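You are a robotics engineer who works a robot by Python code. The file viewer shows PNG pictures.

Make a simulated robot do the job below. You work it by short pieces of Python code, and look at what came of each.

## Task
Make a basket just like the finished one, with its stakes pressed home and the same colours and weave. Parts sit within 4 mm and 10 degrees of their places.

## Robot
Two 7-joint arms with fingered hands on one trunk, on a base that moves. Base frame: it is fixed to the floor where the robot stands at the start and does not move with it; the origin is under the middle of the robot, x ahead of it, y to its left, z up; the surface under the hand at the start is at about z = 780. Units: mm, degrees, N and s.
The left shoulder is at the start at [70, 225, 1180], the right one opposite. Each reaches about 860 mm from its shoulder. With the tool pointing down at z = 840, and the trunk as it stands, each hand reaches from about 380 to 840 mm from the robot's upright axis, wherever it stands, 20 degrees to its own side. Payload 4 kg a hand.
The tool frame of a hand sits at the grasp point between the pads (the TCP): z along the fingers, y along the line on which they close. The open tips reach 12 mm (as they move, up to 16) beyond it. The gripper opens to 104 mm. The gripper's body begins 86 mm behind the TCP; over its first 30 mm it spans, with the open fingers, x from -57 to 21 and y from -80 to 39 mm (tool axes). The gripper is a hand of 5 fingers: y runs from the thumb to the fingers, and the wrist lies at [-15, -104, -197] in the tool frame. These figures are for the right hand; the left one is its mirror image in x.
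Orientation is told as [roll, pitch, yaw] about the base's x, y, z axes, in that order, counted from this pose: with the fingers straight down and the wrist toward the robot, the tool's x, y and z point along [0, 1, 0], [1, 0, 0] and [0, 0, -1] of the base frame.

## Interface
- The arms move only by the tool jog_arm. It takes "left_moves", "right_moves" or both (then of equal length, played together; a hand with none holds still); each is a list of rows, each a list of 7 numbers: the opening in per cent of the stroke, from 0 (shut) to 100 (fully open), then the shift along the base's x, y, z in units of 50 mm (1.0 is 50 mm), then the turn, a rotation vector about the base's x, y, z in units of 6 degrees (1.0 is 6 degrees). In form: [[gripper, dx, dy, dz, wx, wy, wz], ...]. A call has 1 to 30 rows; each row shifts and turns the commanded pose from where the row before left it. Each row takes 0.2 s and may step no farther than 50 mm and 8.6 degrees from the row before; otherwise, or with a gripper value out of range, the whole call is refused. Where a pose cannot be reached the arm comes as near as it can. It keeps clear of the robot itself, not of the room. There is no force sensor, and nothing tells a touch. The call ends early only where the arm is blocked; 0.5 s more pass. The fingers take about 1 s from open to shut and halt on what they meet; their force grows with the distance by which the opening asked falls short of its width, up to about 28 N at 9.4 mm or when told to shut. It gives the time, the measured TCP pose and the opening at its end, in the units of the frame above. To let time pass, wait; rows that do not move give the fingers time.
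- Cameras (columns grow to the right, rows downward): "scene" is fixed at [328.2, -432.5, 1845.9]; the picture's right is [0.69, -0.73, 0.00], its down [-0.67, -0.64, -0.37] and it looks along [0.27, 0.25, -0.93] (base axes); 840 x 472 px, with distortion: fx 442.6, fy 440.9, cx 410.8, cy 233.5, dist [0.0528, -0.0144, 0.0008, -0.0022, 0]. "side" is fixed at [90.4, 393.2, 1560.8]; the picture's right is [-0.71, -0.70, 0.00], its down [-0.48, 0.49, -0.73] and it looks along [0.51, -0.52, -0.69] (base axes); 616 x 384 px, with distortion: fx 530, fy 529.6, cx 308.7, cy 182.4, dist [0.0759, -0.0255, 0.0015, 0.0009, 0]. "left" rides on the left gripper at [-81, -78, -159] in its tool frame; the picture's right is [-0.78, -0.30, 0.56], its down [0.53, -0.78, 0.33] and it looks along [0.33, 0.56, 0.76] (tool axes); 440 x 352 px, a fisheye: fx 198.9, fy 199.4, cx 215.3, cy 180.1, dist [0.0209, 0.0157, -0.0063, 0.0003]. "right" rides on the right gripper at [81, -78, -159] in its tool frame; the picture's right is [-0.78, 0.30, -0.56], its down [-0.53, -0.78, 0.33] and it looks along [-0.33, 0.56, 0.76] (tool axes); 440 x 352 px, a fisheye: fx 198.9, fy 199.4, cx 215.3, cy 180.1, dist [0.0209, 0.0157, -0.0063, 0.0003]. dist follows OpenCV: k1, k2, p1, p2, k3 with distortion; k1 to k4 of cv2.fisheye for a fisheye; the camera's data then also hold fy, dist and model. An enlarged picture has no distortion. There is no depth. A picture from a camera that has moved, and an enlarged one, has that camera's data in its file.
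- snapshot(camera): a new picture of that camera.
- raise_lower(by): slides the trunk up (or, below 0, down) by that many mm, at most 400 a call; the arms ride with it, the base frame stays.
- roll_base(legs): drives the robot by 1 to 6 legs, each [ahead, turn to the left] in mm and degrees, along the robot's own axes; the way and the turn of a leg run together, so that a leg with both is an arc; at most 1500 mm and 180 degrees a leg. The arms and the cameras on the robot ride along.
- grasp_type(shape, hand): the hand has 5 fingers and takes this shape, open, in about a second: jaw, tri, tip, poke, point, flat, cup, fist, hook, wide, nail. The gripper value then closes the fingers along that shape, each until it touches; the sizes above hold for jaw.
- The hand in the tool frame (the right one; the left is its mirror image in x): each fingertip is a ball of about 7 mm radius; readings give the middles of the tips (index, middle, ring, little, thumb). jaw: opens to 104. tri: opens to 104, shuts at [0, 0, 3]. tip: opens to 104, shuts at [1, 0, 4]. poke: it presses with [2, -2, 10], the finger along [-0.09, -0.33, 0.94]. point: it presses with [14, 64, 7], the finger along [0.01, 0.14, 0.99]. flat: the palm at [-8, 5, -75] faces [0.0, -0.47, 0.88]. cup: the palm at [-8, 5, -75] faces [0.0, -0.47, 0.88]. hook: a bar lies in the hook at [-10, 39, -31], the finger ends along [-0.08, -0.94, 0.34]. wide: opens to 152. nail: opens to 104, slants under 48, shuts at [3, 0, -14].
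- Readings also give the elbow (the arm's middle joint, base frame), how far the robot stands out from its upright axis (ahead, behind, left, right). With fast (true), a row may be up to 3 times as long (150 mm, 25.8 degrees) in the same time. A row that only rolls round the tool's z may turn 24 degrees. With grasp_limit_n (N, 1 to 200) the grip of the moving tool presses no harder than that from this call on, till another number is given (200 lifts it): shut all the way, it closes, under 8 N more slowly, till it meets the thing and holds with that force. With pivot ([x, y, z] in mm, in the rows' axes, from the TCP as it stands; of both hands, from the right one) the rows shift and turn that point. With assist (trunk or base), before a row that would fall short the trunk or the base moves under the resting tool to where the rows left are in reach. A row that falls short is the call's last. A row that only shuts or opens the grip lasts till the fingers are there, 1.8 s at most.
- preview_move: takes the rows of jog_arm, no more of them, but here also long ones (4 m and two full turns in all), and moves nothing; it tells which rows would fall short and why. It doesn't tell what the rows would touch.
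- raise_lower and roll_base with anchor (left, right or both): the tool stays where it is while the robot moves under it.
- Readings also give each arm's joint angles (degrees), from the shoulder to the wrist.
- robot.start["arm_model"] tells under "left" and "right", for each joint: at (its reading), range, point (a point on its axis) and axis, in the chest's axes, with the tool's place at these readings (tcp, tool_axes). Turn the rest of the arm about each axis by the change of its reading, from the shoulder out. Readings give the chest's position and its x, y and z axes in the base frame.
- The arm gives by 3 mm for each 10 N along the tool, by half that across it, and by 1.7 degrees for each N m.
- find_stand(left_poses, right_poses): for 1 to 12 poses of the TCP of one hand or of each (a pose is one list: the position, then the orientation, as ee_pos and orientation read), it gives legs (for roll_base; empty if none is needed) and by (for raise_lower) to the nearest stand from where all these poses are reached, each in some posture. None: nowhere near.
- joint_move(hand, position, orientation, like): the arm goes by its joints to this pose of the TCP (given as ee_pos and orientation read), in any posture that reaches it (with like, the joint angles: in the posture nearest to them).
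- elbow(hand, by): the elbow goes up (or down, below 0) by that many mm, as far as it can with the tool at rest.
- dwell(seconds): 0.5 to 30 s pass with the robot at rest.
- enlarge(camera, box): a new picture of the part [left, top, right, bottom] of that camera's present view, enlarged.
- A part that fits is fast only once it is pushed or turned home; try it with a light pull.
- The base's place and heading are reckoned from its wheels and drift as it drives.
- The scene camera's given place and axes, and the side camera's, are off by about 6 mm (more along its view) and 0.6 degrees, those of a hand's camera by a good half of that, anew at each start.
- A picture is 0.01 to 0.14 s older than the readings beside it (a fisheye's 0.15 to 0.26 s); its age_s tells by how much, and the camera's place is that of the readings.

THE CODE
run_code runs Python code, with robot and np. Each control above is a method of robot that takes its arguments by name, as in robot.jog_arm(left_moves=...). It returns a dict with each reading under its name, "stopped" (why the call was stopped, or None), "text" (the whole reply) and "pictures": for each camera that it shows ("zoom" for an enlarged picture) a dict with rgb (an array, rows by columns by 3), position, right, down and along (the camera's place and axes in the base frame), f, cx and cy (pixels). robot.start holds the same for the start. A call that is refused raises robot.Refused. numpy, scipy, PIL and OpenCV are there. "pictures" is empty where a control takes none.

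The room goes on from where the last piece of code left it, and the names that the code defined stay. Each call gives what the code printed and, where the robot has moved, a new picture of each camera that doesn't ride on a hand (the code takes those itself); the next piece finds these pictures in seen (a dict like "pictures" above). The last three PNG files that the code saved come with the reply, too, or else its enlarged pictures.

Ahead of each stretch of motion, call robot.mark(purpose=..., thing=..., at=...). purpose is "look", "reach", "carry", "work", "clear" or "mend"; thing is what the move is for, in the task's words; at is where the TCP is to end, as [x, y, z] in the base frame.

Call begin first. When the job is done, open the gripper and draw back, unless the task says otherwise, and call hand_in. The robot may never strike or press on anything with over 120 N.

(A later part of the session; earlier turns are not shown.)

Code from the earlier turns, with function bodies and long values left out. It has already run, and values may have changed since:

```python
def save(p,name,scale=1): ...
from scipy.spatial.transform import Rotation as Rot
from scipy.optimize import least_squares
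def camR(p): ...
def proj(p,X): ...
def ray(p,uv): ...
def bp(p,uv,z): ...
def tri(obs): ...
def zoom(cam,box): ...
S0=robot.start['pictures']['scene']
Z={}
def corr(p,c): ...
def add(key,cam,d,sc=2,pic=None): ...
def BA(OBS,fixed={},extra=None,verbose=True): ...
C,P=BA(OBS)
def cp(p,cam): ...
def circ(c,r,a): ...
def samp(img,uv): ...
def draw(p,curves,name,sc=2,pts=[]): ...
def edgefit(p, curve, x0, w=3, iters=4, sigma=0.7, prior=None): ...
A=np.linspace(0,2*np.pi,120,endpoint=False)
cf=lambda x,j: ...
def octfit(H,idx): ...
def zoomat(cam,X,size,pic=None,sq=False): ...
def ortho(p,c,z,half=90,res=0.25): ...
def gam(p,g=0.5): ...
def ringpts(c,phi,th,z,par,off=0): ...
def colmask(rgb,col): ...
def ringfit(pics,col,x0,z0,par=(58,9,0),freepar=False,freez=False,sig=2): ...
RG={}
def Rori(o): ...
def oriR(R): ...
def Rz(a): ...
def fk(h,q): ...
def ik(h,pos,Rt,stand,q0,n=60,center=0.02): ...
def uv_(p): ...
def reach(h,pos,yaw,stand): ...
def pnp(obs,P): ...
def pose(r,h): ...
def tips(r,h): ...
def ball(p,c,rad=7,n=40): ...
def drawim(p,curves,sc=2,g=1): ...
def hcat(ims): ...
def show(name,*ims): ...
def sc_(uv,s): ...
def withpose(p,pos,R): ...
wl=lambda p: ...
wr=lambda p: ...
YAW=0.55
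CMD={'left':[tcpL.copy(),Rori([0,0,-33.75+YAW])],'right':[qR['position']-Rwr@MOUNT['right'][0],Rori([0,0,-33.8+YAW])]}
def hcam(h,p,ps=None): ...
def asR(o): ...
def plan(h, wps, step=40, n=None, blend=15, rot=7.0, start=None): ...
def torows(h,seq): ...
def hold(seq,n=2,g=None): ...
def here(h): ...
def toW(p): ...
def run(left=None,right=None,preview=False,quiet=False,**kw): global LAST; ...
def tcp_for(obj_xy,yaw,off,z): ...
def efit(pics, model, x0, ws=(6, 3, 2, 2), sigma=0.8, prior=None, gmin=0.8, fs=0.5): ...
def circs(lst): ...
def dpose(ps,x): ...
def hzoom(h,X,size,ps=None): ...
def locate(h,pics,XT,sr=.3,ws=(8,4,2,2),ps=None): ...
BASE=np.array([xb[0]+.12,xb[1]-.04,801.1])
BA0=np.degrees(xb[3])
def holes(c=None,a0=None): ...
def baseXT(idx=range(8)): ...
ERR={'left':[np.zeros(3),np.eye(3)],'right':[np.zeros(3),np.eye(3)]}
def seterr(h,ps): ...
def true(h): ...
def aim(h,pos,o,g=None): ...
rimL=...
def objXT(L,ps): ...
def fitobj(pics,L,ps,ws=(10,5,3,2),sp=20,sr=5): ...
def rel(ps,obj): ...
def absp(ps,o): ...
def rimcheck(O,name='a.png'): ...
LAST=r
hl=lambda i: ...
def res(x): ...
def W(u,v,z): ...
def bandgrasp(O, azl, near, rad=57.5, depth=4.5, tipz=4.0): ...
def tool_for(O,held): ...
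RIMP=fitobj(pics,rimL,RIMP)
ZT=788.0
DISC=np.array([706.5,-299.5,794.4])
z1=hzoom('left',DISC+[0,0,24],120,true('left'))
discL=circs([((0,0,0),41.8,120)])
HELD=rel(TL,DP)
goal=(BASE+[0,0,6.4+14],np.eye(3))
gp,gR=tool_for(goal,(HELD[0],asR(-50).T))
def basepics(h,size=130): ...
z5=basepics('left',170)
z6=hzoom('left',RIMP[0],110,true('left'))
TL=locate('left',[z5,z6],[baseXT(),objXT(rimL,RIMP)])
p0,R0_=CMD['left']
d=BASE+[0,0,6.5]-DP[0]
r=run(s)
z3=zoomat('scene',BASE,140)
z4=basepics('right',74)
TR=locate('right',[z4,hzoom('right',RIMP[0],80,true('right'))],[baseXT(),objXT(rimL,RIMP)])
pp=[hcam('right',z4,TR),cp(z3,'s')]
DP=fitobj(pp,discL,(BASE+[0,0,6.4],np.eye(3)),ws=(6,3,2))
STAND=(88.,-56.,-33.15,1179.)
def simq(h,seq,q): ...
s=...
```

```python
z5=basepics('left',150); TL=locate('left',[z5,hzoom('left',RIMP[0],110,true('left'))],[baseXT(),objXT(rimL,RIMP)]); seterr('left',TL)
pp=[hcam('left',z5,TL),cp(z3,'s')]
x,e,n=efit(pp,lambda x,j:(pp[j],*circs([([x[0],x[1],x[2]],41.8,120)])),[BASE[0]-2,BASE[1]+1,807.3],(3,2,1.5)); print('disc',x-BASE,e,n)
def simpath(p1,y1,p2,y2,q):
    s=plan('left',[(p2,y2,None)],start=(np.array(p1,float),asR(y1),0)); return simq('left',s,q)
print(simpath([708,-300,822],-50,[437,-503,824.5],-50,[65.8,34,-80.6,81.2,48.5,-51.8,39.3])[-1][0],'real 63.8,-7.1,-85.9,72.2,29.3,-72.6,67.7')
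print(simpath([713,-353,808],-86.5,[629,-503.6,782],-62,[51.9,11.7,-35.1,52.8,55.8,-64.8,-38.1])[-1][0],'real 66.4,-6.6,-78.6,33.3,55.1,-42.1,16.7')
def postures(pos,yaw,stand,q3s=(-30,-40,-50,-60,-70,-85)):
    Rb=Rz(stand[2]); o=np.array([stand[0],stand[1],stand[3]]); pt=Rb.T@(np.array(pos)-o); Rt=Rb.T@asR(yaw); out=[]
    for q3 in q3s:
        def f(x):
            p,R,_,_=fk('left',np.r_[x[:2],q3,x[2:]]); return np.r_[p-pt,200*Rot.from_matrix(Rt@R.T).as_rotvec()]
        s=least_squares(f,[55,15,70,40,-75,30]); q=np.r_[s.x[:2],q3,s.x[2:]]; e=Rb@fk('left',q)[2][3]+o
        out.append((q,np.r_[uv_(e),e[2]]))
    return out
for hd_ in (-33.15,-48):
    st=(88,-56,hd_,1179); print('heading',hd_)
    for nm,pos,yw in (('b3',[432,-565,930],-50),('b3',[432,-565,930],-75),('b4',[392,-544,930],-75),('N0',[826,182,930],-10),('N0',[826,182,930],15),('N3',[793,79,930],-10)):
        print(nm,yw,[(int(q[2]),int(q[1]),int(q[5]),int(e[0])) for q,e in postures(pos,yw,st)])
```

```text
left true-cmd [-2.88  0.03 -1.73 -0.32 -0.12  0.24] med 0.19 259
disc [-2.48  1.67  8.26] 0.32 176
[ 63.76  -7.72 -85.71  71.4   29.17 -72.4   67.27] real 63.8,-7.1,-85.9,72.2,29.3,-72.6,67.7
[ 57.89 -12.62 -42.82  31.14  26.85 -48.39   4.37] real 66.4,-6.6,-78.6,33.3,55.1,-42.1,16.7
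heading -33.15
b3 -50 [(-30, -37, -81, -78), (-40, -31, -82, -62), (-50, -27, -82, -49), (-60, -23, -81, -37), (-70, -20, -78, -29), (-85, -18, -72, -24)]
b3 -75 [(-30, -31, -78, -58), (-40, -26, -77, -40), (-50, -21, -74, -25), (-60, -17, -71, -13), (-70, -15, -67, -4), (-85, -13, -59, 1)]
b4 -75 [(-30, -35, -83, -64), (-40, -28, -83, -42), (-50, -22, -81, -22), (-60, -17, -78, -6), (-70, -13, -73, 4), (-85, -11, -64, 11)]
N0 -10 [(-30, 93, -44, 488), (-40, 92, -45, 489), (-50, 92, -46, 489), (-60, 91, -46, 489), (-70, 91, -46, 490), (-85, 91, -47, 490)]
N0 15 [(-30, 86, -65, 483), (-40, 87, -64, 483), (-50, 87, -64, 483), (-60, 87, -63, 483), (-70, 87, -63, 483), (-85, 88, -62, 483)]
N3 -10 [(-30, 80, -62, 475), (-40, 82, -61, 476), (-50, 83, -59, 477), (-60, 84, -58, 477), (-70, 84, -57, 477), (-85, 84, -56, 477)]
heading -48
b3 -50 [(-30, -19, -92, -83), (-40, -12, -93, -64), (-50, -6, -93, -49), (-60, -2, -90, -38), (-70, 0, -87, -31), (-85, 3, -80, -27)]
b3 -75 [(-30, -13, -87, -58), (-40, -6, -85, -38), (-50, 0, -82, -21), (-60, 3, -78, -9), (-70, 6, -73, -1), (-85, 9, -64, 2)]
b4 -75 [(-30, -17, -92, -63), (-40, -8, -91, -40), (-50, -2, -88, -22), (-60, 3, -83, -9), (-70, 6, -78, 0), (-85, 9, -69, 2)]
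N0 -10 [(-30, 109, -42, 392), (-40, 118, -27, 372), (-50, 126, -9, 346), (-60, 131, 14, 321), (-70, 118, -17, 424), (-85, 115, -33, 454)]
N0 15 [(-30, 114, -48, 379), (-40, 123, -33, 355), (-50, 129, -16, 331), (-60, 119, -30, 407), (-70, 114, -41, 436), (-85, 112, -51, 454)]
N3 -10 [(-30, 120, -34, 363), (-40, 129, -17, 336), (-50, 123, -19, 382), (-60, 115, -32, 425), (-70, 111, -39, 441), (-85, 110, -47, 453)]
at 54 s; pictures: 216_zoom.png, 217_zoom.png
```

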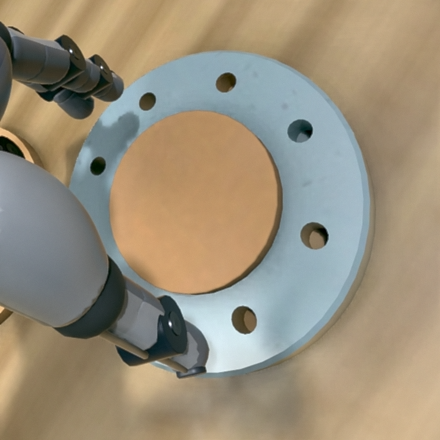

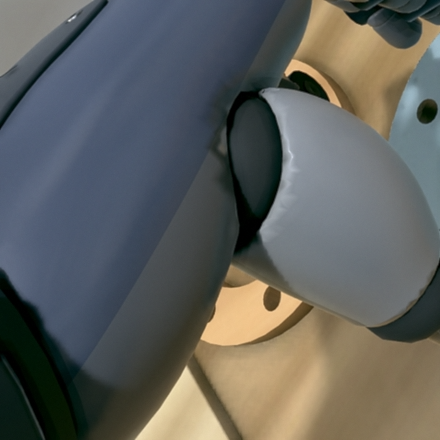

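```python
q_now=np.array(LAST['left_joint angles'])
def cyc(st,q3,ywb=-60,yws=-5,tgt='N0'):
    global STAND
    old=STAND; STAND=st
    pb=np.array([436,-506,930.]); q=postures(pb,ywb,st,(q3,))[0][0]
    o=simpath(pb,ywb,P[tgt]+[0,0,25],yws,q); o3=simpath(pb,ywb,[432,-565,905],ywb,q); STAND=old
    return 'q3',q3,'umax',int(max(uv_(x[1])[0] for x in o)),'zmin',int(min(x[1][2] for x in o)),'q6min',int(min(x[0][5] for x in o)),'q2@b3',int(o3[-1][0][1]),'qN',o[-1][0].astype(int).tolist()
for st in ((88,-56,-33.15,1179),(88,-56,-48,1179),(88,-56,-58,1179),(63,-132,-33,1179),(63,-132,-45,1179)):
    print(st,'reach F0',reach('left',P['F0'],-5,st),'Rs',reach('left',[790,-23,800],-18,st))
    for q3 in (-20,-35,-50,-65,-85): print('  ',*cyc(st,q3))
```

```text
(88, -56, -33.15, 1179) reach F0 524 Rs 468
   q3 -20 umax 242 zmin 898 q6min -109 q2@b3 -42 qN [38, 19, 47, 93, -1, -98, -25]
   q3 -35 umax 318 zmin 886 q6min -109 q2@b3 -32 qN [26, 32, 35, 93, 16, -96, -8]
   q3 -50 umax 412 zmin 926 q6min -104 q2@b3 -24 qN [11, 51, 23, 93, 38, -85, 12]
   q3 -65 umax 489 zmin 999 q6min -96 q2@b3 -19 qN [20, 93, -30, 93, 69, -48, 40]
   q3 -85 umax 489 zmin 1108 q6min -81 q2@b3 -16 qN [71, 91, -79, 93, 67, -51, 39]
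(88, -56, -48, 1179) reach F0 504 Rs 434
   q3 -20 umax 261 zmin 871 q6min -114 q2@b3 -25 qN [18, 34, 65, 97, 12, -101, -21]
   q3 -35 umax 336 zmin 889 q6min -111 q2@b3 -12 qN [-1, 42, 60, 97, 30, -94, -3]
   q3 -50 umax 407 zmin 952 q6min -104 q2@b3 -3 qN [-26, 52, 60, 97, 47, -81, 12]
   q3 -65 umax 429 zmin 1023 q6min -96 q2@b3 2 qN [26, 120, -67, 97, 87, -19, 42]
   q3 -85 umax 458 zmin 1115 q6min -84 q2@b3 5 qN [69, 115, -87, 97, 74, -41, 36]
(88, -56, -58, 1179) reach F0 504 Rs 421
   q3 -20 umax 274 zmin 865 q6min -115 q2@b3 -11 qN [-1, 38, 82, 96, 23, -99, -17]
   q3 -35 umax 339 zmin 911 q6min -111 q2@b3 2 qN [-23, 41, 79, 96, 40, -90, -1]
   q3 -50 umax 392 zmin 979 q6min -103 q2@b3 11 qN [-46, 44, 79, 96, 54, -76, 10]
   q3 -65 umax 386 zmin 1042 q6min -95 q2@b3 17 qN [4, 130, -82, 96, 71, 10, 76]
   q3 -85 umax 423 zmin 1120 q6min -85 q2@b3 20 qN [67, 129, -93, 96, 83, -33, 30]
(63, -132, -33, 1179) reach F0 566 Rs 486
   q3 -20 umax 214 zmin 894 q6min -111 q2@b3 -37 qN [40, 29, 51, 79, 2, -94, -31]
   q3 -35 umax 282 zmin 883 q6min -109 q2@b3 -22 qN [26, 41, 38, 79, 23, -90, -14]
   q3 -50 umax 361 zmin 933 q6min -102 q2@b3 -11 qN [8, 59, 25, 79, 47, -77, 4]
   q3 -65 umax 411 zmin 1006 q6min -92 q2@b3 -4 qN [26, 94, -39, 79, 82, -43, 21]
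   q3 -85 umax 414 zmin 1107 q6min -78 q2@b3 0 qN [71, 92, -80, 79, 79, -46, 20]
(63, -132, -45, 1179) reach F0 555 Rs 463
   q3 -20 umax 232 zmin 869 q6min -115 q2@b3 -21 qN [20, 41, 65, 82, 16, -95, -26]
   q3 -35 umax 297 zmin 894 q6min -109 q2@b3 -4 qN [-1, 49, 60, 82, 36, -87, -10]
   q3 -50 umax 353 zmin 959 q6min -101 q2@b3 5 qN [-28, 58, 60, 82, 55, -73, 3]
   q3 -65 umax 369 zmin 1027 q6min -92 q2@b3 12 qN [37, 113, -72, 82, 106, -26, 12]
   q3 -85 umax 388 zmin 1113 q6min -81 q2@b3 15 qN [71, 110, -88, 82, 88, -39, 16]
at 54 s; pictures: none, as the robot has not moved
```

```python
print('wall foot',[uv_(x) for x in bp(cp(S0,'s'),[[296,241],[200,281],[160,301]],0)])
gp=tcp_for(BASE,-50,[-1.5,0.8],813.6)
robot.mark(purpose='mend',thing='floor disc',at=list(gp))
ERR['left'][0]=np.array([-.7,0,0.])
s=plan('left',[aim('left',gp+[0,0,14],-50,92),aim('left',gp,-50,92)],n=4,blend=3)
p0,R0_,_=s[-1]
s=s+[(p0,R0_,72.)]*3
r=run(s,grasp_limit_n=4); print(r['left_fingertips'])
def discoff():
    z5=basepics('left',160); z3=zoomat('scene',BASE,140); z4=basepics('right',74)
    TL=locate('left',[z5],[baseXT()],sr=.15); pp=[hcam('left',z5,TL),cp(z3,'s')]
    x,e,n=efit(pp,lambda x,j:(pp[j],*circs([([x[0],x[1],807.4],41.8,120)])),[BASE[0],BASE[1]],(8,4,2,1.5)); print('disc',x-BASE[:2],e,n)
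    show('a.png',*[drawim(q,[circ([*x,807.4],41.8,A),baseXT()[0]],s_,.8) for q,s_ in zip(pp,(1.3,1.2))]); return TL
TL=discoff()
```

```text
wall foot [array([531.41, 332.16]), array([555.62, -93.84]), array([ 551.04, -263.86])]
left rows 7 t 57.1 cmd [ 437.57 -504.99  813.6 ] read-cmd [-0.89 -1.77 -0.55] ori [0.0, 0.4, -50.7] w 76.0 elbow [476.3, -125.8, 1034.8] q [63.0, -7.6, -86.5, 70.6, 28.9, -71.2, 67.4]
[[-8.2, 46.4, 4.0], [8.8, 44.3, 4.1], [25.1, -5.9, -62.2], [35.6, -6.4, -66.6], [-0.3, -47.3, 2.8]]
left true-cmd [-2.06 -0.23  0.45 -0.03  0.05  0.15] med 0.23 132
disc [-0.71  0.18] 0.46 125
at 57 s; pictures: scene, side, a.png
```

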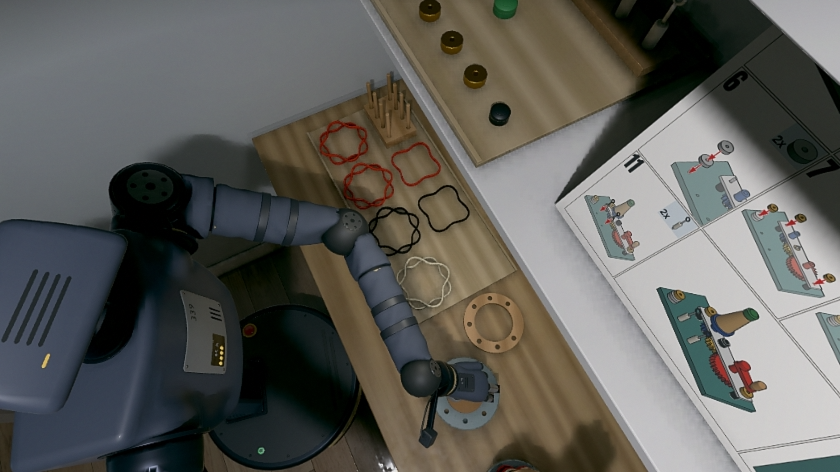

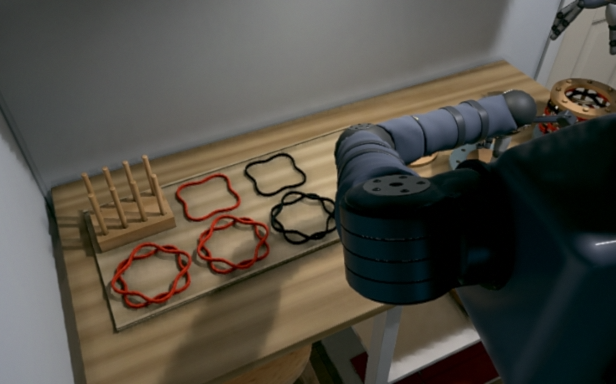

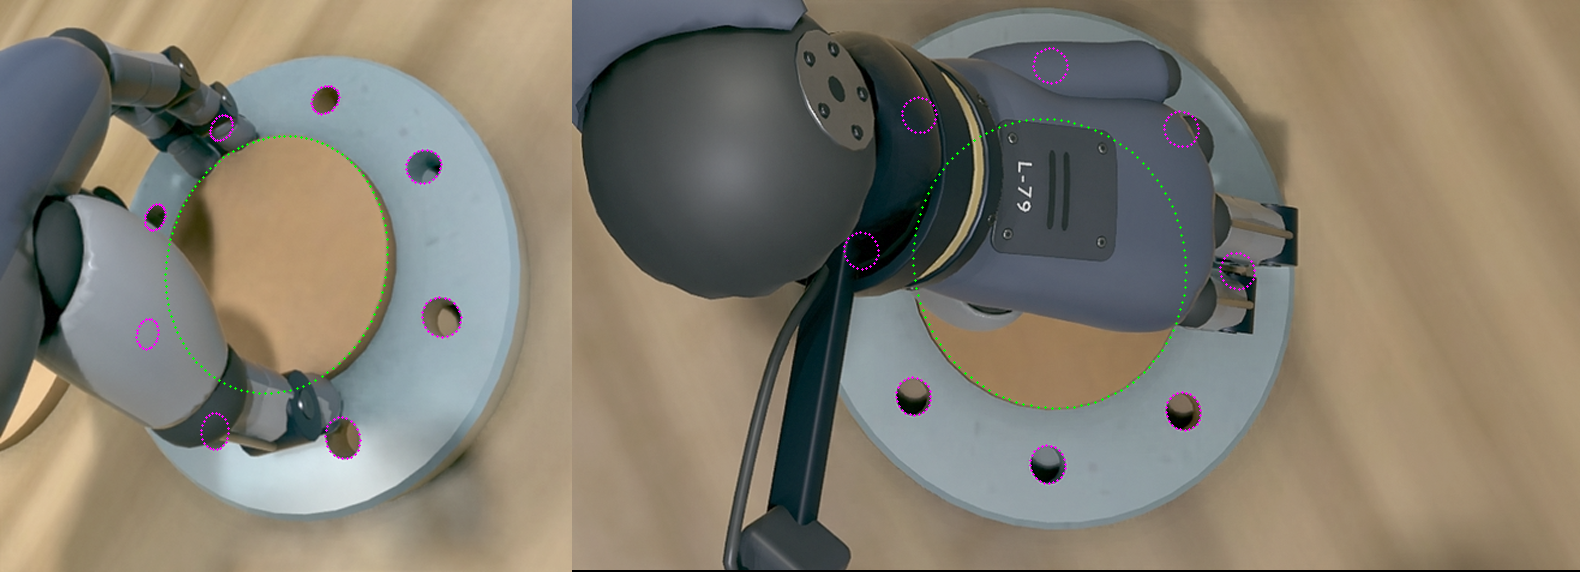

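```python
p0,R0_=CMD['left']
robot.mark(purpose='clear',thing='floor disc',at=[600,-200,950])
s=[(p0,R0_,90.),(p0+[0,0,14],R0_,90.)]
s+=plan('left',[(p0+[15,25,70],None,88),([600,-200,950],-35,28)],start=s[-1],step=42)
r=run(s)
z3=zoomat('scene',BASE,140); q=cp(z3,'s')
x,e,n=efit([q],lambda x,j:(q,*circs([([x[0],x[1],807.4],41.8,120)])),BASE[:2],(6,3,1.5)); print('disc',x-BASE[:2],e,n)
x,e,n=efit([q],lambda x,j:(q,*circs([(c,5.3,24) for c in holes([x[0],x[1],801.1],x[2])])),[*BASE[:2],BA0],(4,2,1.5)); print('base',x-[*BASE[:2],BA0],e,n)
zw=zoom('scene',[150,215,320,310]); show('a.png',drawim(z3,[],1),drawim(cp(zw,'s'),[np.array([W(u,v,z) for v in range(-300,500,10)]) for u,z in ((530,0),(545,0),(560,0))],1,.5))
```

```text
left rows 14 t 61.2 cmd [ 600. -200.  950.] read-cmd [-3.45 -1.01 -0.65] ori [-0.1, -0.1, -35.5] w 29.3 elbow [583.3, 172.2, 1112.4] q [71.6, 50.4, -74.9, 124.8, 46.1, -84.2, 70.1]
disc [-1.7   0.73] 0.36 89
base [-0.03 -0.01 -0.02] 0.12 192
at 61 s; pictures: scene, side, a.png
```

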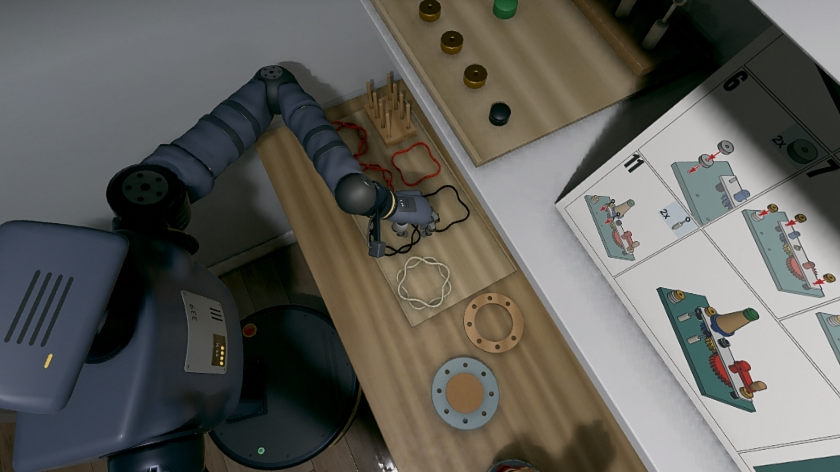

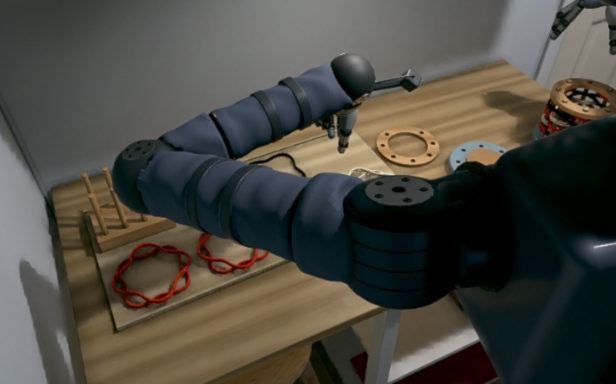

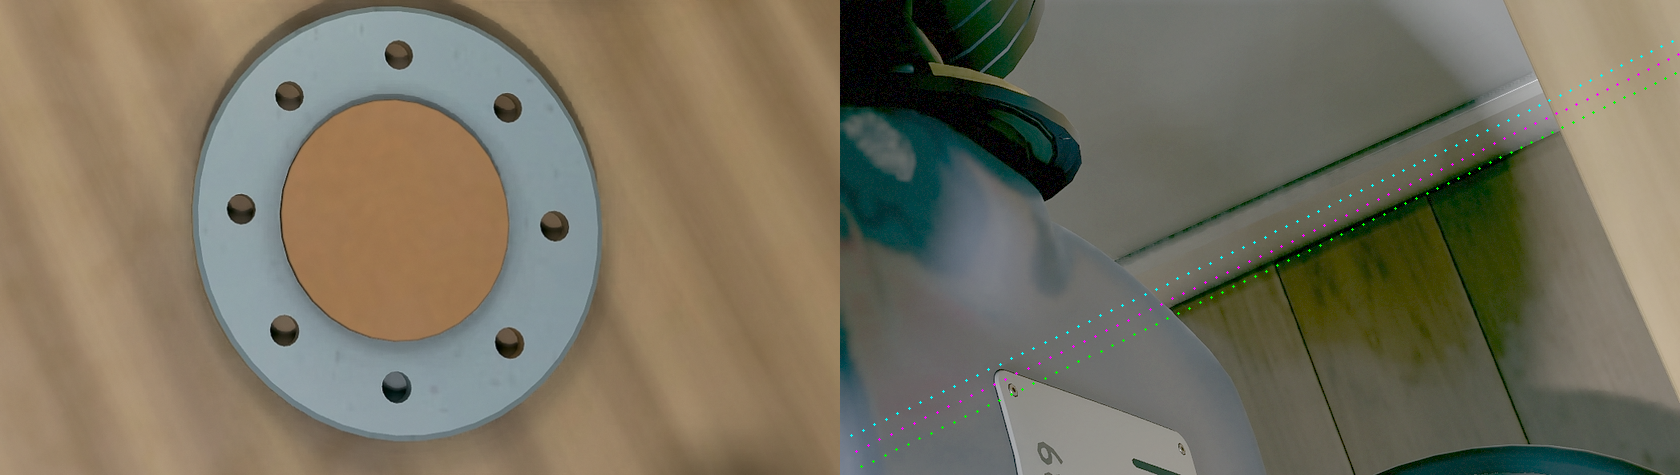

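```python
robot.mark(purpose='reach',thing='stake',at=[793,79,930])
r=robot.roll_base(legs=[[0,-17]],anchor='left'); print(r['text'])
r=robot.elbow(hand='left',by=-110); print(r['text']); LAST=r
```

```text
time: 64.7
left_ee_pos: [592.6, -207.7, 949.9]
left_orientation: [-0.2, 0.3, -35.9]
left_width: 29.3
left_shape: tri
left_fingertips: [[-9.9, 20.7, 3.3], [9.4, 20.7, 4.9], [25.4, -6.7, -55.3], [37.0, -7.4, -62.5], [0.3, -21.1, 2.3]]
left_joint angles: [66.9, 78.1, -72.4, 137.7, 47.5, -80.5, 77.2]
left_elbow: [607.4, 162.6, 1150.0]
right_ee_pos: [174.8, -819.5, 999.8]
right_orientation: [0.2, -0.1, -10.0]
right_width: 103.7
right_shape: jaw
right_fingertips: [[6.6, 58.1, 2.1], [-11.3, 59.5, 4.0], [-28.2, 58.7, 0.1], [-42.8, 56.7, -19.2], [0.2, -59.4, 1.2]]
right_joint angles: [-67.0, 128.7, 48.9, 59.7, 143.9, -52.5, -53.4]
right_elbow: [-110.5, -569.7, 1253.9]
trunk travel left (down, up): [-674.0, 266.0]
robot x, y, heading: [83.5, -58.2, -51.3]
stands out: [732.0, 270.0, 612.0, 549.0]
chest position: [87.1, -58.1, 1179.5]
chest axes: [[0.6247, -0.7808, -0.0003], [0.7808, 0.6247, 0.0002], [0.0, -0.0003, 1.0]]
time: 66.5
left_ee_pos: [592.5, -207.4, 949.5]
left_orientation: [-0.2, 0.3, -36.1]
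left_width: 29.3
left_shape: tri
left_fingertips: [[-9.9, 20.7, 3.3], [9.4, 20.7, 4.9], [25.4, -6.7, -55.3], [37.0, -7.4, -62.5], [0.3, -21.1, 2.3]]
left_joint angles: [21.3, 62.2, -19.0, 137.7, 41.0, -96.0, 61.3]
left_elbow: [579.6, 147.9, 1037.0]
right_ee_pos: [175.0, -819.4, 1000.1]
right_orientation: [0.2, -0.2, -10.0]
right_width: 103.7
right_shape: jaw
right_fingertips: [[6.6, 58.1, 2.1], [-11.3, 59.5, 4.0], [-28.2, 58.7, 0.1], [-42.8, 56.7, -19.2], [0.2, -59.4, 1.2]]
right_joint angles: [-67.0, 128.6, 48.9, 59.7, 143.9, -52.5, -53.5]
right_elbow: [-110.5, -569.7, 1253.9]
trunk travel left (down, up): [-674.0, 266.0]
robot x, y, heading: [83.5, -58.1, -51.3]
stands out: [732.0, 270.0, 593.0, 549.0]
chest position: [87.2, -57.9, 1179.8]
chest axes: [[0.6248, -0.7808, -0.0002], [0.7808, 0.6248, 0.0], [0.0001, -0.0002, 1.0]]
at 66 s; pictures: scene, side
```

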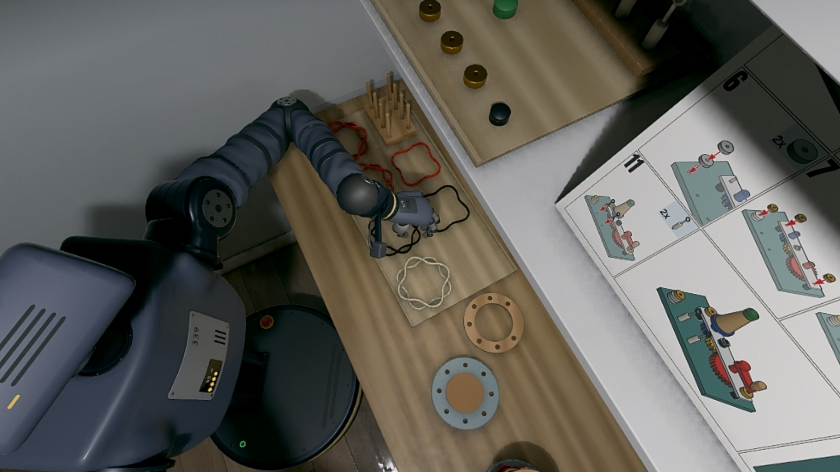

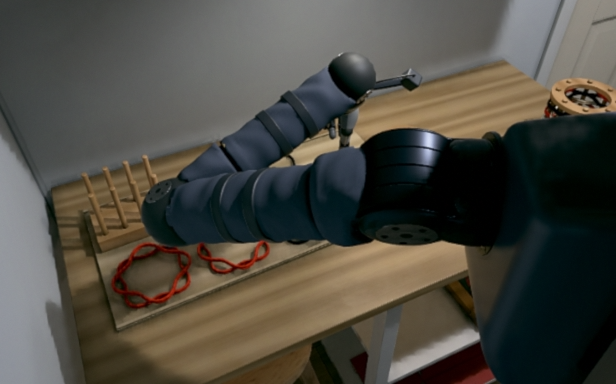

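```python
for h in ('left','right'):
    p,R=pose(LAST,h); CMD[h]=[toW(p),Rz(YAW)@R]; ERR[h]=[np.zeros(3),np.eye(3)]
discXT=circs([([BASE[0]-1.7,BASE[1]+.73,807.4],41.8,60)])
def cat(*L): return np.vstack([l[0] for l in L]),np.vstack([l[1] for l in L])
for it in range(2):
    za=hzoom('left',BASE,90,true('left')); zb=hzoom('left',RIMP[0],90,true('left'))
    TL=locate('left',[za,zb],[baseXT(),objXT(rimL,RIMP)],ws=(14,9,5,2),sr=1,ps=true('left')); seterr('left',TL)
    zc=hzoom('right',BASE,74,true('right')); zd=hzoom('right',RIMP[0],74,true('right'))
    TR=locate('right',[zc,zd],[baseXT(),objXT(rimL,RIMP)],ws=(14,9,5,2),sr=1,ps=true('right')); seterr('right',TR)
for h in ERR: print(h,ERR[h][0],Rot.from_matrix(ERR[h][1]).as_rotvec(degrees=True))
show('a.png',drawim(hcam('left',za,TL),[baseXT()[0]],1),drawim(hcam('left',zb,TL),[objXT(rimL,RIMP)[0]],1),drawim(hcam('right',zc,TR),[baseXT()[0]],1),drawim(hcam('right',zd,TR),[objXT(rimL,RIMP)[0]],1))
R2=robot.snapshot(camera='right')['pictures']['right']; save(R2,'b.png',2)
```

```text
left true-cmd [ 0.49  3.96  1.48 -0.06 -0.06  0.44] med 0.17 533
right true-cmd [ 2.98  1.43  3.27 -0.06  0.01  0.16] med 0.2 534
left true-cmd [-0.14  0.04 -0.24 -0.04 -0.02  0.01] med 0.15 533
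right true-cmd [-0.03 -0.14  0.17  0.    0.01  0.  ] med 0.19 535
left [0.35 4.   1.23] [-0.1  -0.08  0.45]
right [2.95 1.29 3.44] [-0.06  0.02  0.16]
at 66 s; pictures: a.png, b.png
```

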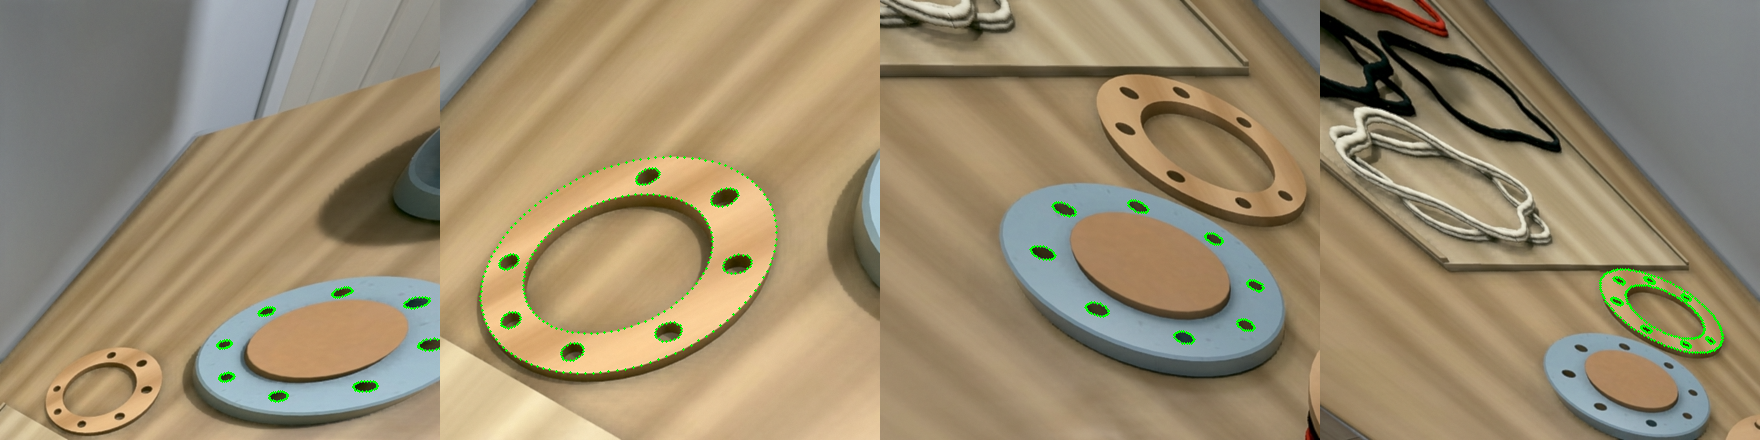

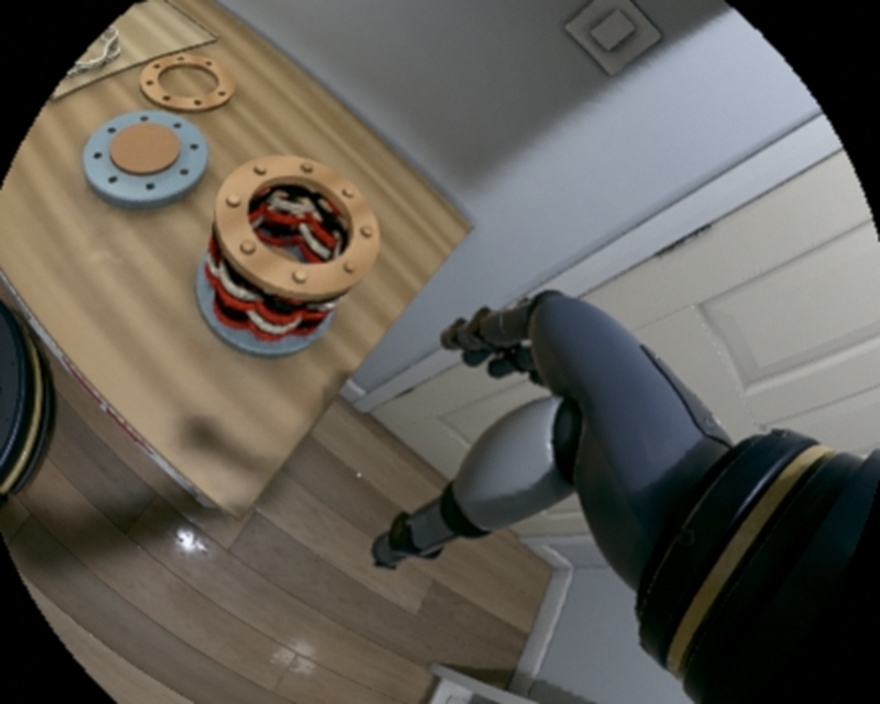

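```python
YAW=0.85
CMD['left']=[TL[0].copy(),Rori([0,0,oriR(TL[1])[2]])]; CMD['right']=[TR[0].copy(),TR[1]]
for h,t in (('left',TL),('right',TR)): seterr(h,t)
_a=np.array(LAST['left_ee_pos'],float); _b=TL[0].copy()
def toW(p): return Rz(YAW)@(np.array(p,float)-_a)+_b
STAND=(*toW([87.2,-58,1179.6])[:2],-51.33+YAW,1180.)
def cylXT(q,a,b,r,n=30,t0=0.,t1=1.):
    ax=(b-a)/np.linalg.norm(b-a); d=q['position']-a; d=d-ax*(d@ax); D=np.linalg.norm(d); d/=D; s=np.cross(ax,d)
    t=np.linspace(t0,t1,n)[:,None]; c=a+(b-a)*t; o=d*r*r/D; w=r*np.sqrt(1-r*r/D/D)
    X=np.vstack([c+o+s*w,c+o-s*w]); return X,X+ax*.5
pics=[cp(Z['st_s'],'s'),cp(Z['st_d'],'d'),cp(Z['st_l'],'l')]
for n_ in ['N0','N1','N2','N3','F0','F1','F2','F3']:
    pp=pics if n_!='N0' else pics[:2]
    x,e,n=efit(pp,lambda x,j:(pp[j],*cylXT(pp[j],np.r_[x[:2],912],np.r_[x[2:4],822],x[4])),[*P[n_][:2],*P[n_][:2],5],(3,2,1.5),gmin=.4); print(n_,x[:2]-P[n_][:2],x[2:4]-P[n_][:2],x[4].round(2),e,n)
hp=np.r_[P['N3'][:2],940]
s=plan('left',[aim('left',hp,-5,28)],step=40)
o=simq('left',s,LAST['left_joint angles']); print([(uv_(x[1]).round().tolist(),round(x[1][2])) for x in o],o[-1][0])
o2=simpath(hp,-5,[826,182,905],-5,o[-1][0]); print('N0',uv_(o2[-1][1]),o2[-1][1][2],o2[-1][0])
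s2=plan('left',[(W(0,720,950),-40,None),([432,-565,930],-75,None)],start=(hp,asR(-5),0)); o2=simq('left',s2,o[-1][0]); print(np.array([x[0] for x in o2]).astype(int),[round(x[1][2]) for x in o2])
```

```text
N0 [0.21 0.32] [0.44 0.21] 4.92 0.3 108
N1 [-0.17  0.33] [0.19 0.16] 4.96 0.24 150
N2 [0.24 0.22] [ 0.49 -0.03] 4.98 0.22 152
N3 [-0.16  0.03] [ 0.6  -0.12] 4.88 0.21 150
F0 [-0.11 -0.13] [ 0.18 -0.15] 4.93 0.17 151
F1 [0.07 0.21] [-0.06 -0.18] 4.95 0.18 162
F2 [0.18 0.07] [0.84 0.04] 4.79 0.3 134
F3 [-0.11  0.16] [1.05 0.02] 4.87 0.22 159
[([340.0, 493.0], 1047), ([366.0, 480.0], 1074), ([395.0, 457.0], 1111), ([403.0, 425.0], 1075), ([405.0, 399.0], 1052), ([406.0, 379.0], 1038), ([406.0, 365.0], 1030), ([406.0, 355.0], 1025), ([407.0, 350.0], 1023), ([407.0, 349.0], 1023), ([407.0, 349.0], 1023)] [-34.54  53.66  55.41 111.74  45.24 -81.86  32.93]
N0 [406.96 325.18] 1014.9787248664459 [-37.25  49.57  62.9   95.62  50.46 -72.22  13.68]
[[-34  54  54 112  45 -82  33]
 [-33  55  51 115  46 -82  35]
 [-31  58  46 117  46 -81  37]
 [-29  61  41 120  47 -80  41]
 [-26  66  34 121  48 -78  45]
 [-22  73  25 122  50 -75  50]
 [-15  87   9 122  53 -65  59]
 [-26 110   9 121  56 -47  75]
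 [-35 117  16 120  56 -44  78]
 [-41 123  21 119  56 -42  82]
 [-46 128  26 119  55 -42  86]
 [-49 134  30 118  55 -41  88]
 [-53 139  34 116  56 -41  90]
 [-55 145  37 113  57 -40  90]
 [-58 150  39 110  59 -39  90]
 [-60 156  42 106  61 -38  88]
 [-62 161  43 101  65 -36  85]
 [-63 166  45  96  68 -35  81]
 [-66 172  47  90  73 -34  76]
 [-67 175  48  85  77 -33  71]
 [-68 176  49  82  79 -33  68]] [1025, 1028, 1036, 1048, 1066, 1095, 1165, 1276, 1296, 1308, 1315, 1320, 1323, 1324, 1323, 1320, 1316, 1310, 1301, 1292, 1288]
at 66 s; pictures: none, as the robot has not moved
```

```python
def swivel(q,dz):
    q=np.array(q,float); p0,R0_,pts,_=fk('left',q); z1=pts[3][2]+dz
    for zt in np.linspace(pts[3][2],z1,12):
        def f(x):
            p,R,pts,_=fk('left',x); return np.r_[p-p0,200*Rot.from_matrix(R0_@R.T).as_rotvec(),pts[3][2]-zt]
        q=least_squares(f,q).x
    return q
for dz in (-30,-50,-70,-90,-110):
    q=swivel(LAST['left_joint angles'],dz); allq=[]; alle=[]
    o=simq('left',s,q); q=o[-1][0]; allq+= [x[0] for x in o]; alle+=[x[1] for x in o]; cur=(hp,asR(-5),0); ends=[]
    for nm,bi in (('N3',3),('F3',4),('N2',1),('F2',2),('N1',6),('F1',5),('N0',0),('F0',7)):
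        a=np.r_[P[nm][:2],945]; b=np.r_[holes()[bi][:2],935]
        s2=plan('left',([(W(0,690,950),-40,None)] if nm!='N3' else [])+[(a,-5,None)],start=cur); s2+=plan('left',[(W(0,690,950),-40,None),(b,-75,None)],start=s2[-1]); cur=s2[-1]
        o=simq('left',s2[::1],q); q=o[-1][0]; allq+=[x[0] for x in o]; alle+=[x[1] for x in o]; ends.append(int(q[2]))
    allq=np.array(allq); print(dz,'min',allq.min(0).astype(int),'max',allq.max(0).astype(int),'umax',int(max(uv_(e)[0] for e in alle)),'zmin',int(min(e[2] for e in alle)),ends)
```

```text
-30 min [ -67    4  -63   83   25 -100   10] max [ 58 171  66 138  81  -6  90] umax 407 zmin 959 [-52, -56, 45, 47, -49, -53, -46, -50]
-50 min [ -67    3  -63   83   27 -101   12] max [ 56 172  67 138 104  -4  96] umax 408 zmin 978 [-50, -54, -49, 46, 51, -55, -49, 46]
-70 min [ -60    2  -70   83   25 -104   19] max [ 57 162  63 138 106  -6  94] umax 407 zmin 967 [-47, -51, -46, -50, -60, -60, -49, 45]
-90 min [ -61    0  -60   83   22 -107   12] max [ 55 161  67 138 104 -14  93] umax 408 zmin 949 [-45, -48, -42, -46, -52, -55, -49, 46]
-110 min [ -27   -1  -51   83   19 -110    9] max [ 53  69  66 138  49 -76  48] umax 398 zmin 928 [-41, -45, -38, -42, -47, -51, -44, -48]
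at 66 s; pictures: none, as the robot has not moved
```

```python
robot.mark(purpose='reach',thing='stake',at=list(hp))
r=robot.elbow(hand='left',by=-108); LAST=r; print(r['left_elbow'],r['left_joint angles'],toW(r['left_ee_pos'])-CMD['left'][0],r['stopped'])
s=plan('left',[aim('left',hp,-5,28)],step=40)
r=run(hold(s,1)); print(uv_(toW(r['left_elbow'])))
LEFT_ST=['N3','F3','N2','F2','N1','F1','N0','F0']
SP={n_:np.r_[P[n_][:2]+[.15,.15],916.] for n_ in LEFT_ST}
def blockXT():
    cs=[P[k] for k in ('cNR','cFR','cFL','cNL')]; X=[];T=[]
    for a,b in zip(cs,cs[1:]+cs[:1]):
        a=np.r_[a[:2],816.6]; b=np.r_[b[:2],816.6]; c=a+(b-a)*np.linspace(.05,.95,25)[:,None]; X.append(c); T.append(c+(b-a)*.005)
    return np.vstack(X),np.vstack(T)
def loc_stakes(name='a.png'):
    t=true('left'); c=np.mean([SP[k] for k in LEFT_ST],0)
    z1=hzoom('left',SP[LEFT_ST[0]]-[0,0,45],120,t); z2=hzoom('left',np.r_[c[:2],830],150,t); pics=[z1,z2]
    def model(x,j):
        q=hcam('left',pics[j],dpose(t,x)); L=[cylXT(q,SP[k]-[0,0,3],SP[k]-[0,0,95],4.95) for k in LEFT_ST]
        return (q,*cat(*L,*([blockXT()] if j else [])))
    x,e,n=efit(pics,model,np.zeros(6),(12,8,4,2),prior=lambda x:np.r_[x[:2]/10,x[2]/2,x[3:]/.15]*.5,gmin=.5); TL=dpose(t,x)
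    print('true-cmd',TL[0]-CMD['left'][0],x[3:],e,n)
    show(name,*[drawim(model(x,j)[0],[model(x,j)[1]],1.6,.8) for j in (0,1)]); return TL
TL=loc_stakes()
```

```text
[511.8, 82.5, 924.5] [14.4, 36.0, -0.8, 137.7, 26.3, -111.8, 37.2] [-0.1 -0.3  0.3] None
left rows 12 t 70.4 cmd [792.72  79.43 940.  ] read-cmd [-1.69 -1.82  0.08] ori [0.0, 0.0, -6.1] w 29.3 elbow [465.2, 226.2, 968.4] q [-18.0, 45.9, 52.6, 112.0, 37.5, -91.6, 22.5]
[362.83 366.55]
true-cmd [-4.63 -1.9   4.72] [-0.09 -0.08 -0.29] 0.58 590
at 70 s; pictures: scene, side, a.png
```

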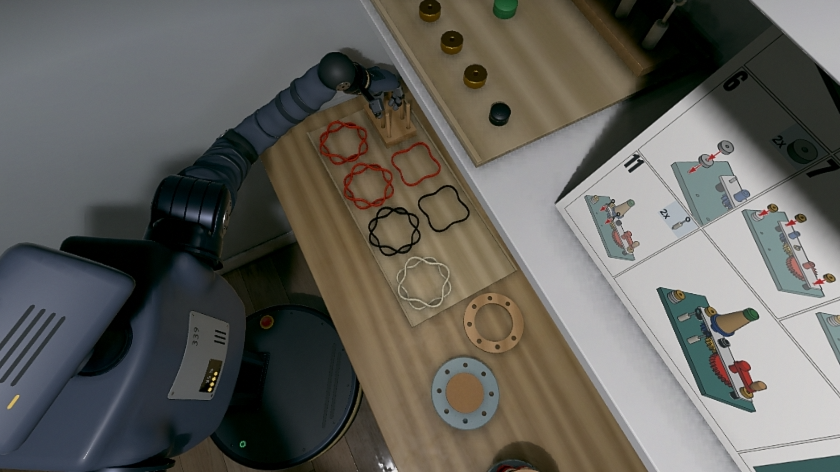

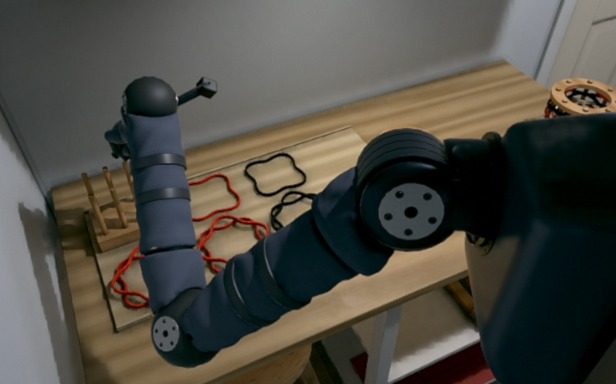

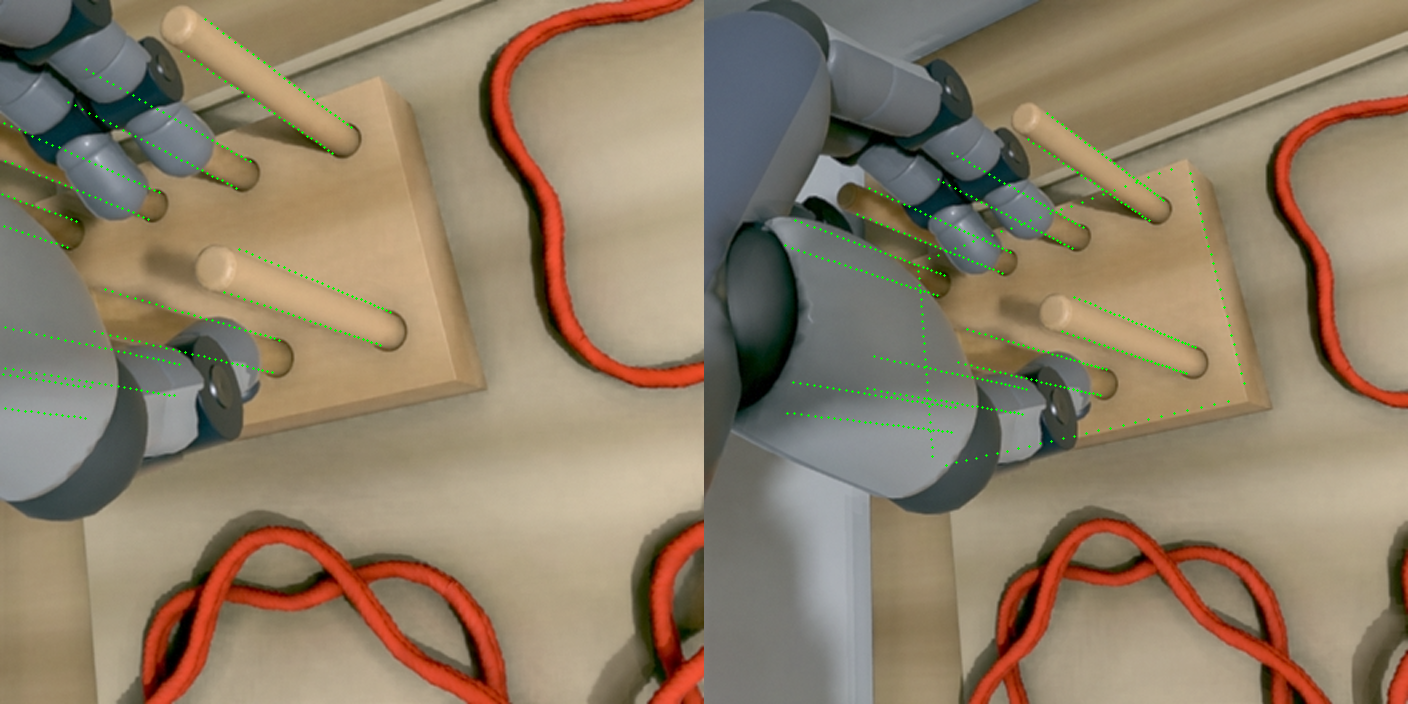

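```python
RP_=(58,9.2,0)
RINGS={k:(np.r_[v[:2],ZT+(10 if k[-1]=='1' else 0)],Rz(v[2])) for k,v in RG.items()}
def ringXT(q,O,rs=2.5,n=160,z=(2.5,7.5),par=RP_):
    th=np.linspace(0,2*np.pi,n,endpoint=False); c=ringpts((0,0),0,th,0,par); t=ringpts((0,0),0,th+.003,0,par)-c
    c=c@O[1].T+O[0]; t=t@O[1].T; t/=np.linalg.norm(t,axis=1)[:,None]; up=O[1][:,2]
    s=np.cross(t,c+5*up-q['position']); s/=np.linalg.norm(s,axis=1)[:,None]; s*=np.sign(s@up)[:,None]
    X=np.vstack([c+z[1]*up+rs*s,c+z[0]*up-rs*s]); return X,X+np.vstack([t,t])*.3
def maskpic(p,col):
    q=dict(p); f=np.asarray(p['rgb'],float); r,g,b=f[...,0],f[...,1],f[...,2]
    if col=='R': m=np.clip(((r-g)/(r+g+10)-.2)/.35,0,1)
    elif col=='K': m=np.clip((75-r)/60,0,1)
    else: return q
    q['rgb']=np.repeat((m*100)[...,None],3,2); return q
def loc_rings(keys,h='left',size=150,name=None,ws=(10,6,3,2),sr=.2,fitshape=False):
    t=true(h); zs=[hzoom(h,RINGS[k][0],size,t) for k in keys]; pics=[maskpic(z,k[0]) for z,k in zip(zs,keys)]
    def model(x,j):
        q=hcam(h,pics[j],dpose(t,x)); return (q,*ringXT(q,RINGS[keys[j]],*([x[6]] if fitshape else [])))
    x,e,n=efit(pics,model,np.r_[np.zeros(6),[2.5] if fitshape else []],ws,prior=lambda x:np.r_[x[:3]/10,x[3:6]/sr]*.5,gmin=2); TL=dpose(t,x)
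    print(h,'true-cmd',TL[0]-CMD[h][0],x[3:],e,n)
    if name: show(name,*[drawim(hcam(h,zs[j],TL),[model(x,j)[1]],1.4,.8) for j in range(len(zs))])
    return TL
TL=loc_rings(['Rs','Rb1','Ra1'],name='a.png',fitshape=True); seterr('left',TL)
def stake_top(k,name=None):
    z1=hzoom('left',SP[k]-[0,0,40],90,true('left')); q=hcam('left',z1,true('left'))
    def model(x,j):
        a=SP[k]+[x[0],x[1],0]; b=SP[k]+[x[2],x[3],-99]; return (q,*cat(cylXT(q,a-[0,0,3],b+[0,0,4],4.95)))
    x,e,n=efit([q],model,np.zeros(4),(5,3,2),prior=lambda x:x/1.,gmin=.5); print('stake',k,x,e,n)
    if name: show(name,drawim(q,[cylXT(q,SP[k]-[0,0,3],SP[k]-[0,0,95],4.95)[0],circ(SP[k],3.5,A[::5]),circ(SP[k]-[0,0,99.4],5.6,A[::4])],2,.9))
    return x
stake_top('N3','b.png')
```

```text
left true-cmd [-3.54 -2.51 -1.64] [ 0.16 -0.26 -0.08  2.05] 0.34 860
stake N3 [12.54  9.95  1.01 -0.19] 0.36 50
at 70 s; pictures: a.png, b.png
```

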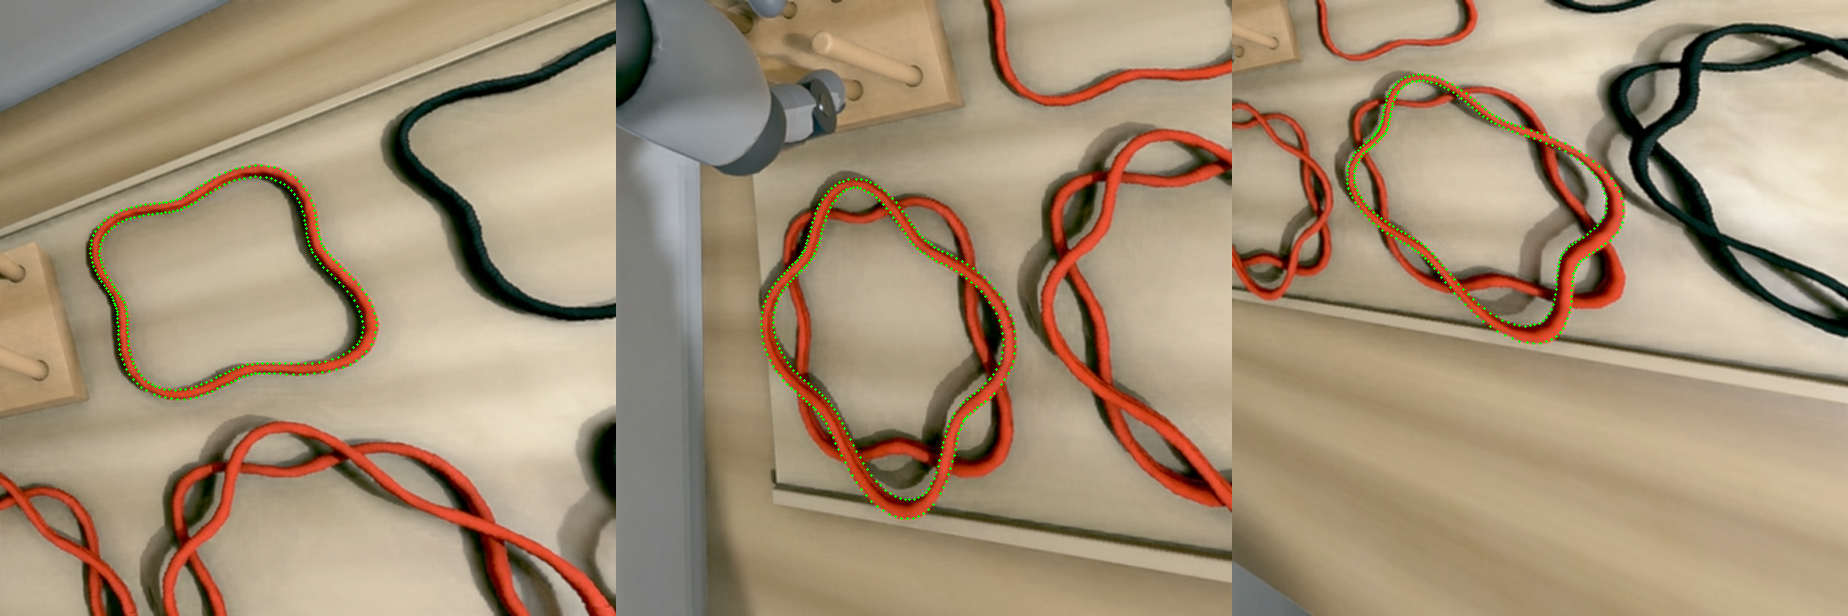

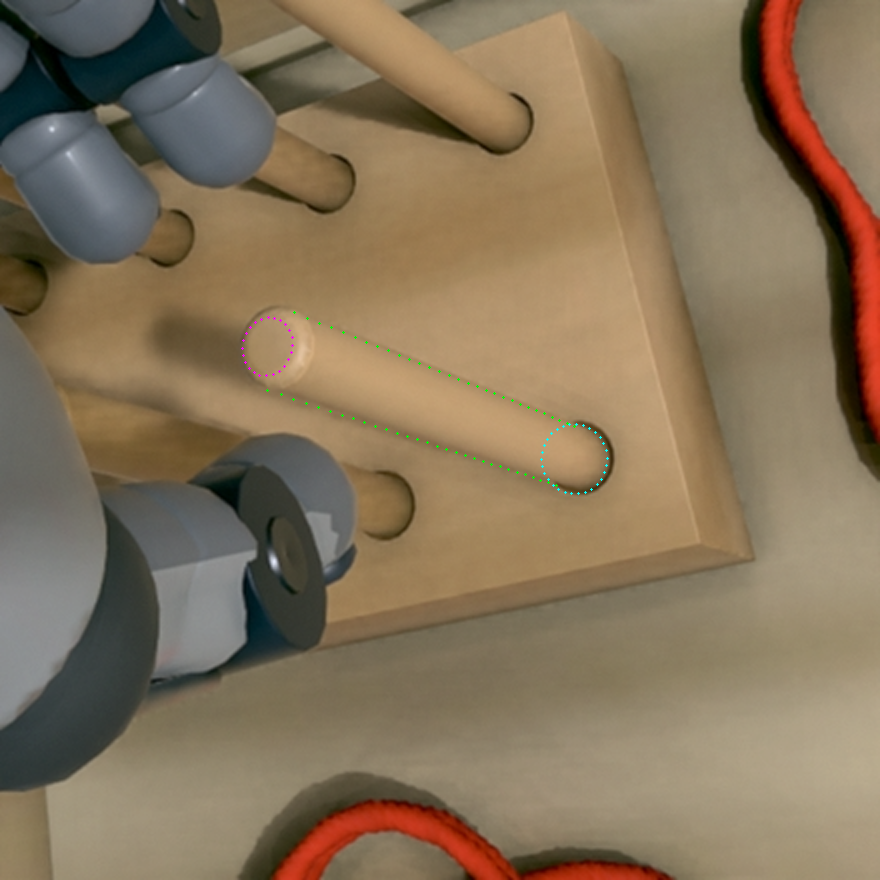

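```python
k='N3'; gp=tcp_for(SP[k]+[.3,-.3,0],-5,[0.3,1.5],904.5)
robot.mark(purpose='reach',thing='stake',at=list(gp))
s=plan('left',[aim('left',gp+[0,0,24],-5,28),aim('left',gp,-5,28)],n=4,blend=3)
s=s+[(s[-1][0],s[-1][1],0.)]*2
r=run(s,grasp_limit_n=7); print(r['left_fingertips'])
TL=loc_rings(['Rs','Rb1','Ra1']); seterr('left',TL)
p,R=TL; ft=np.array(r['left_fingertips'])
z1=hzoom('left',SP[k]-[0,0,20],74,TL); q=hcam('left',z1,TL); z3=zoomat('scene',SP[k]-[0,0,30],140)
cur=lambda q:[cylXT(q,SP[k],SP[k]-[0,0,95],4.95)[0]]+[ball(q,p+R@ft[i]) for i in (0,1,4)]
show('a.png',drawim(q,cur(q),1.8,.8),drawim(cp(z3,'s'),cur(cp(z3,'s')),1.3,.8))
```

```text
left rows 6 t 73.7 cmd [795.19  81.62 906.14] read-cmd [1.48 0.07 0.14] ori [0.0, 0.0, -6.1] w 2.1 elbow [450.9, 228.2, 958.0] q [-19.5, 43.4, 50.6, 109.5, 35.8, -85.8, 21.7]
[[-9.2, 8.1, 3.7], [9.5, 2.3, 2.7], [25.5, -7.6, -61.1], [36.7, -6.2, -66.4], [0.9, -8.7, 1.6]]
left true-cmd [-0.09 -1.03 -0.71] [0.06 0.05 0.02] 0.57 817
at 74 s; pictures: scene, side, a.png
```

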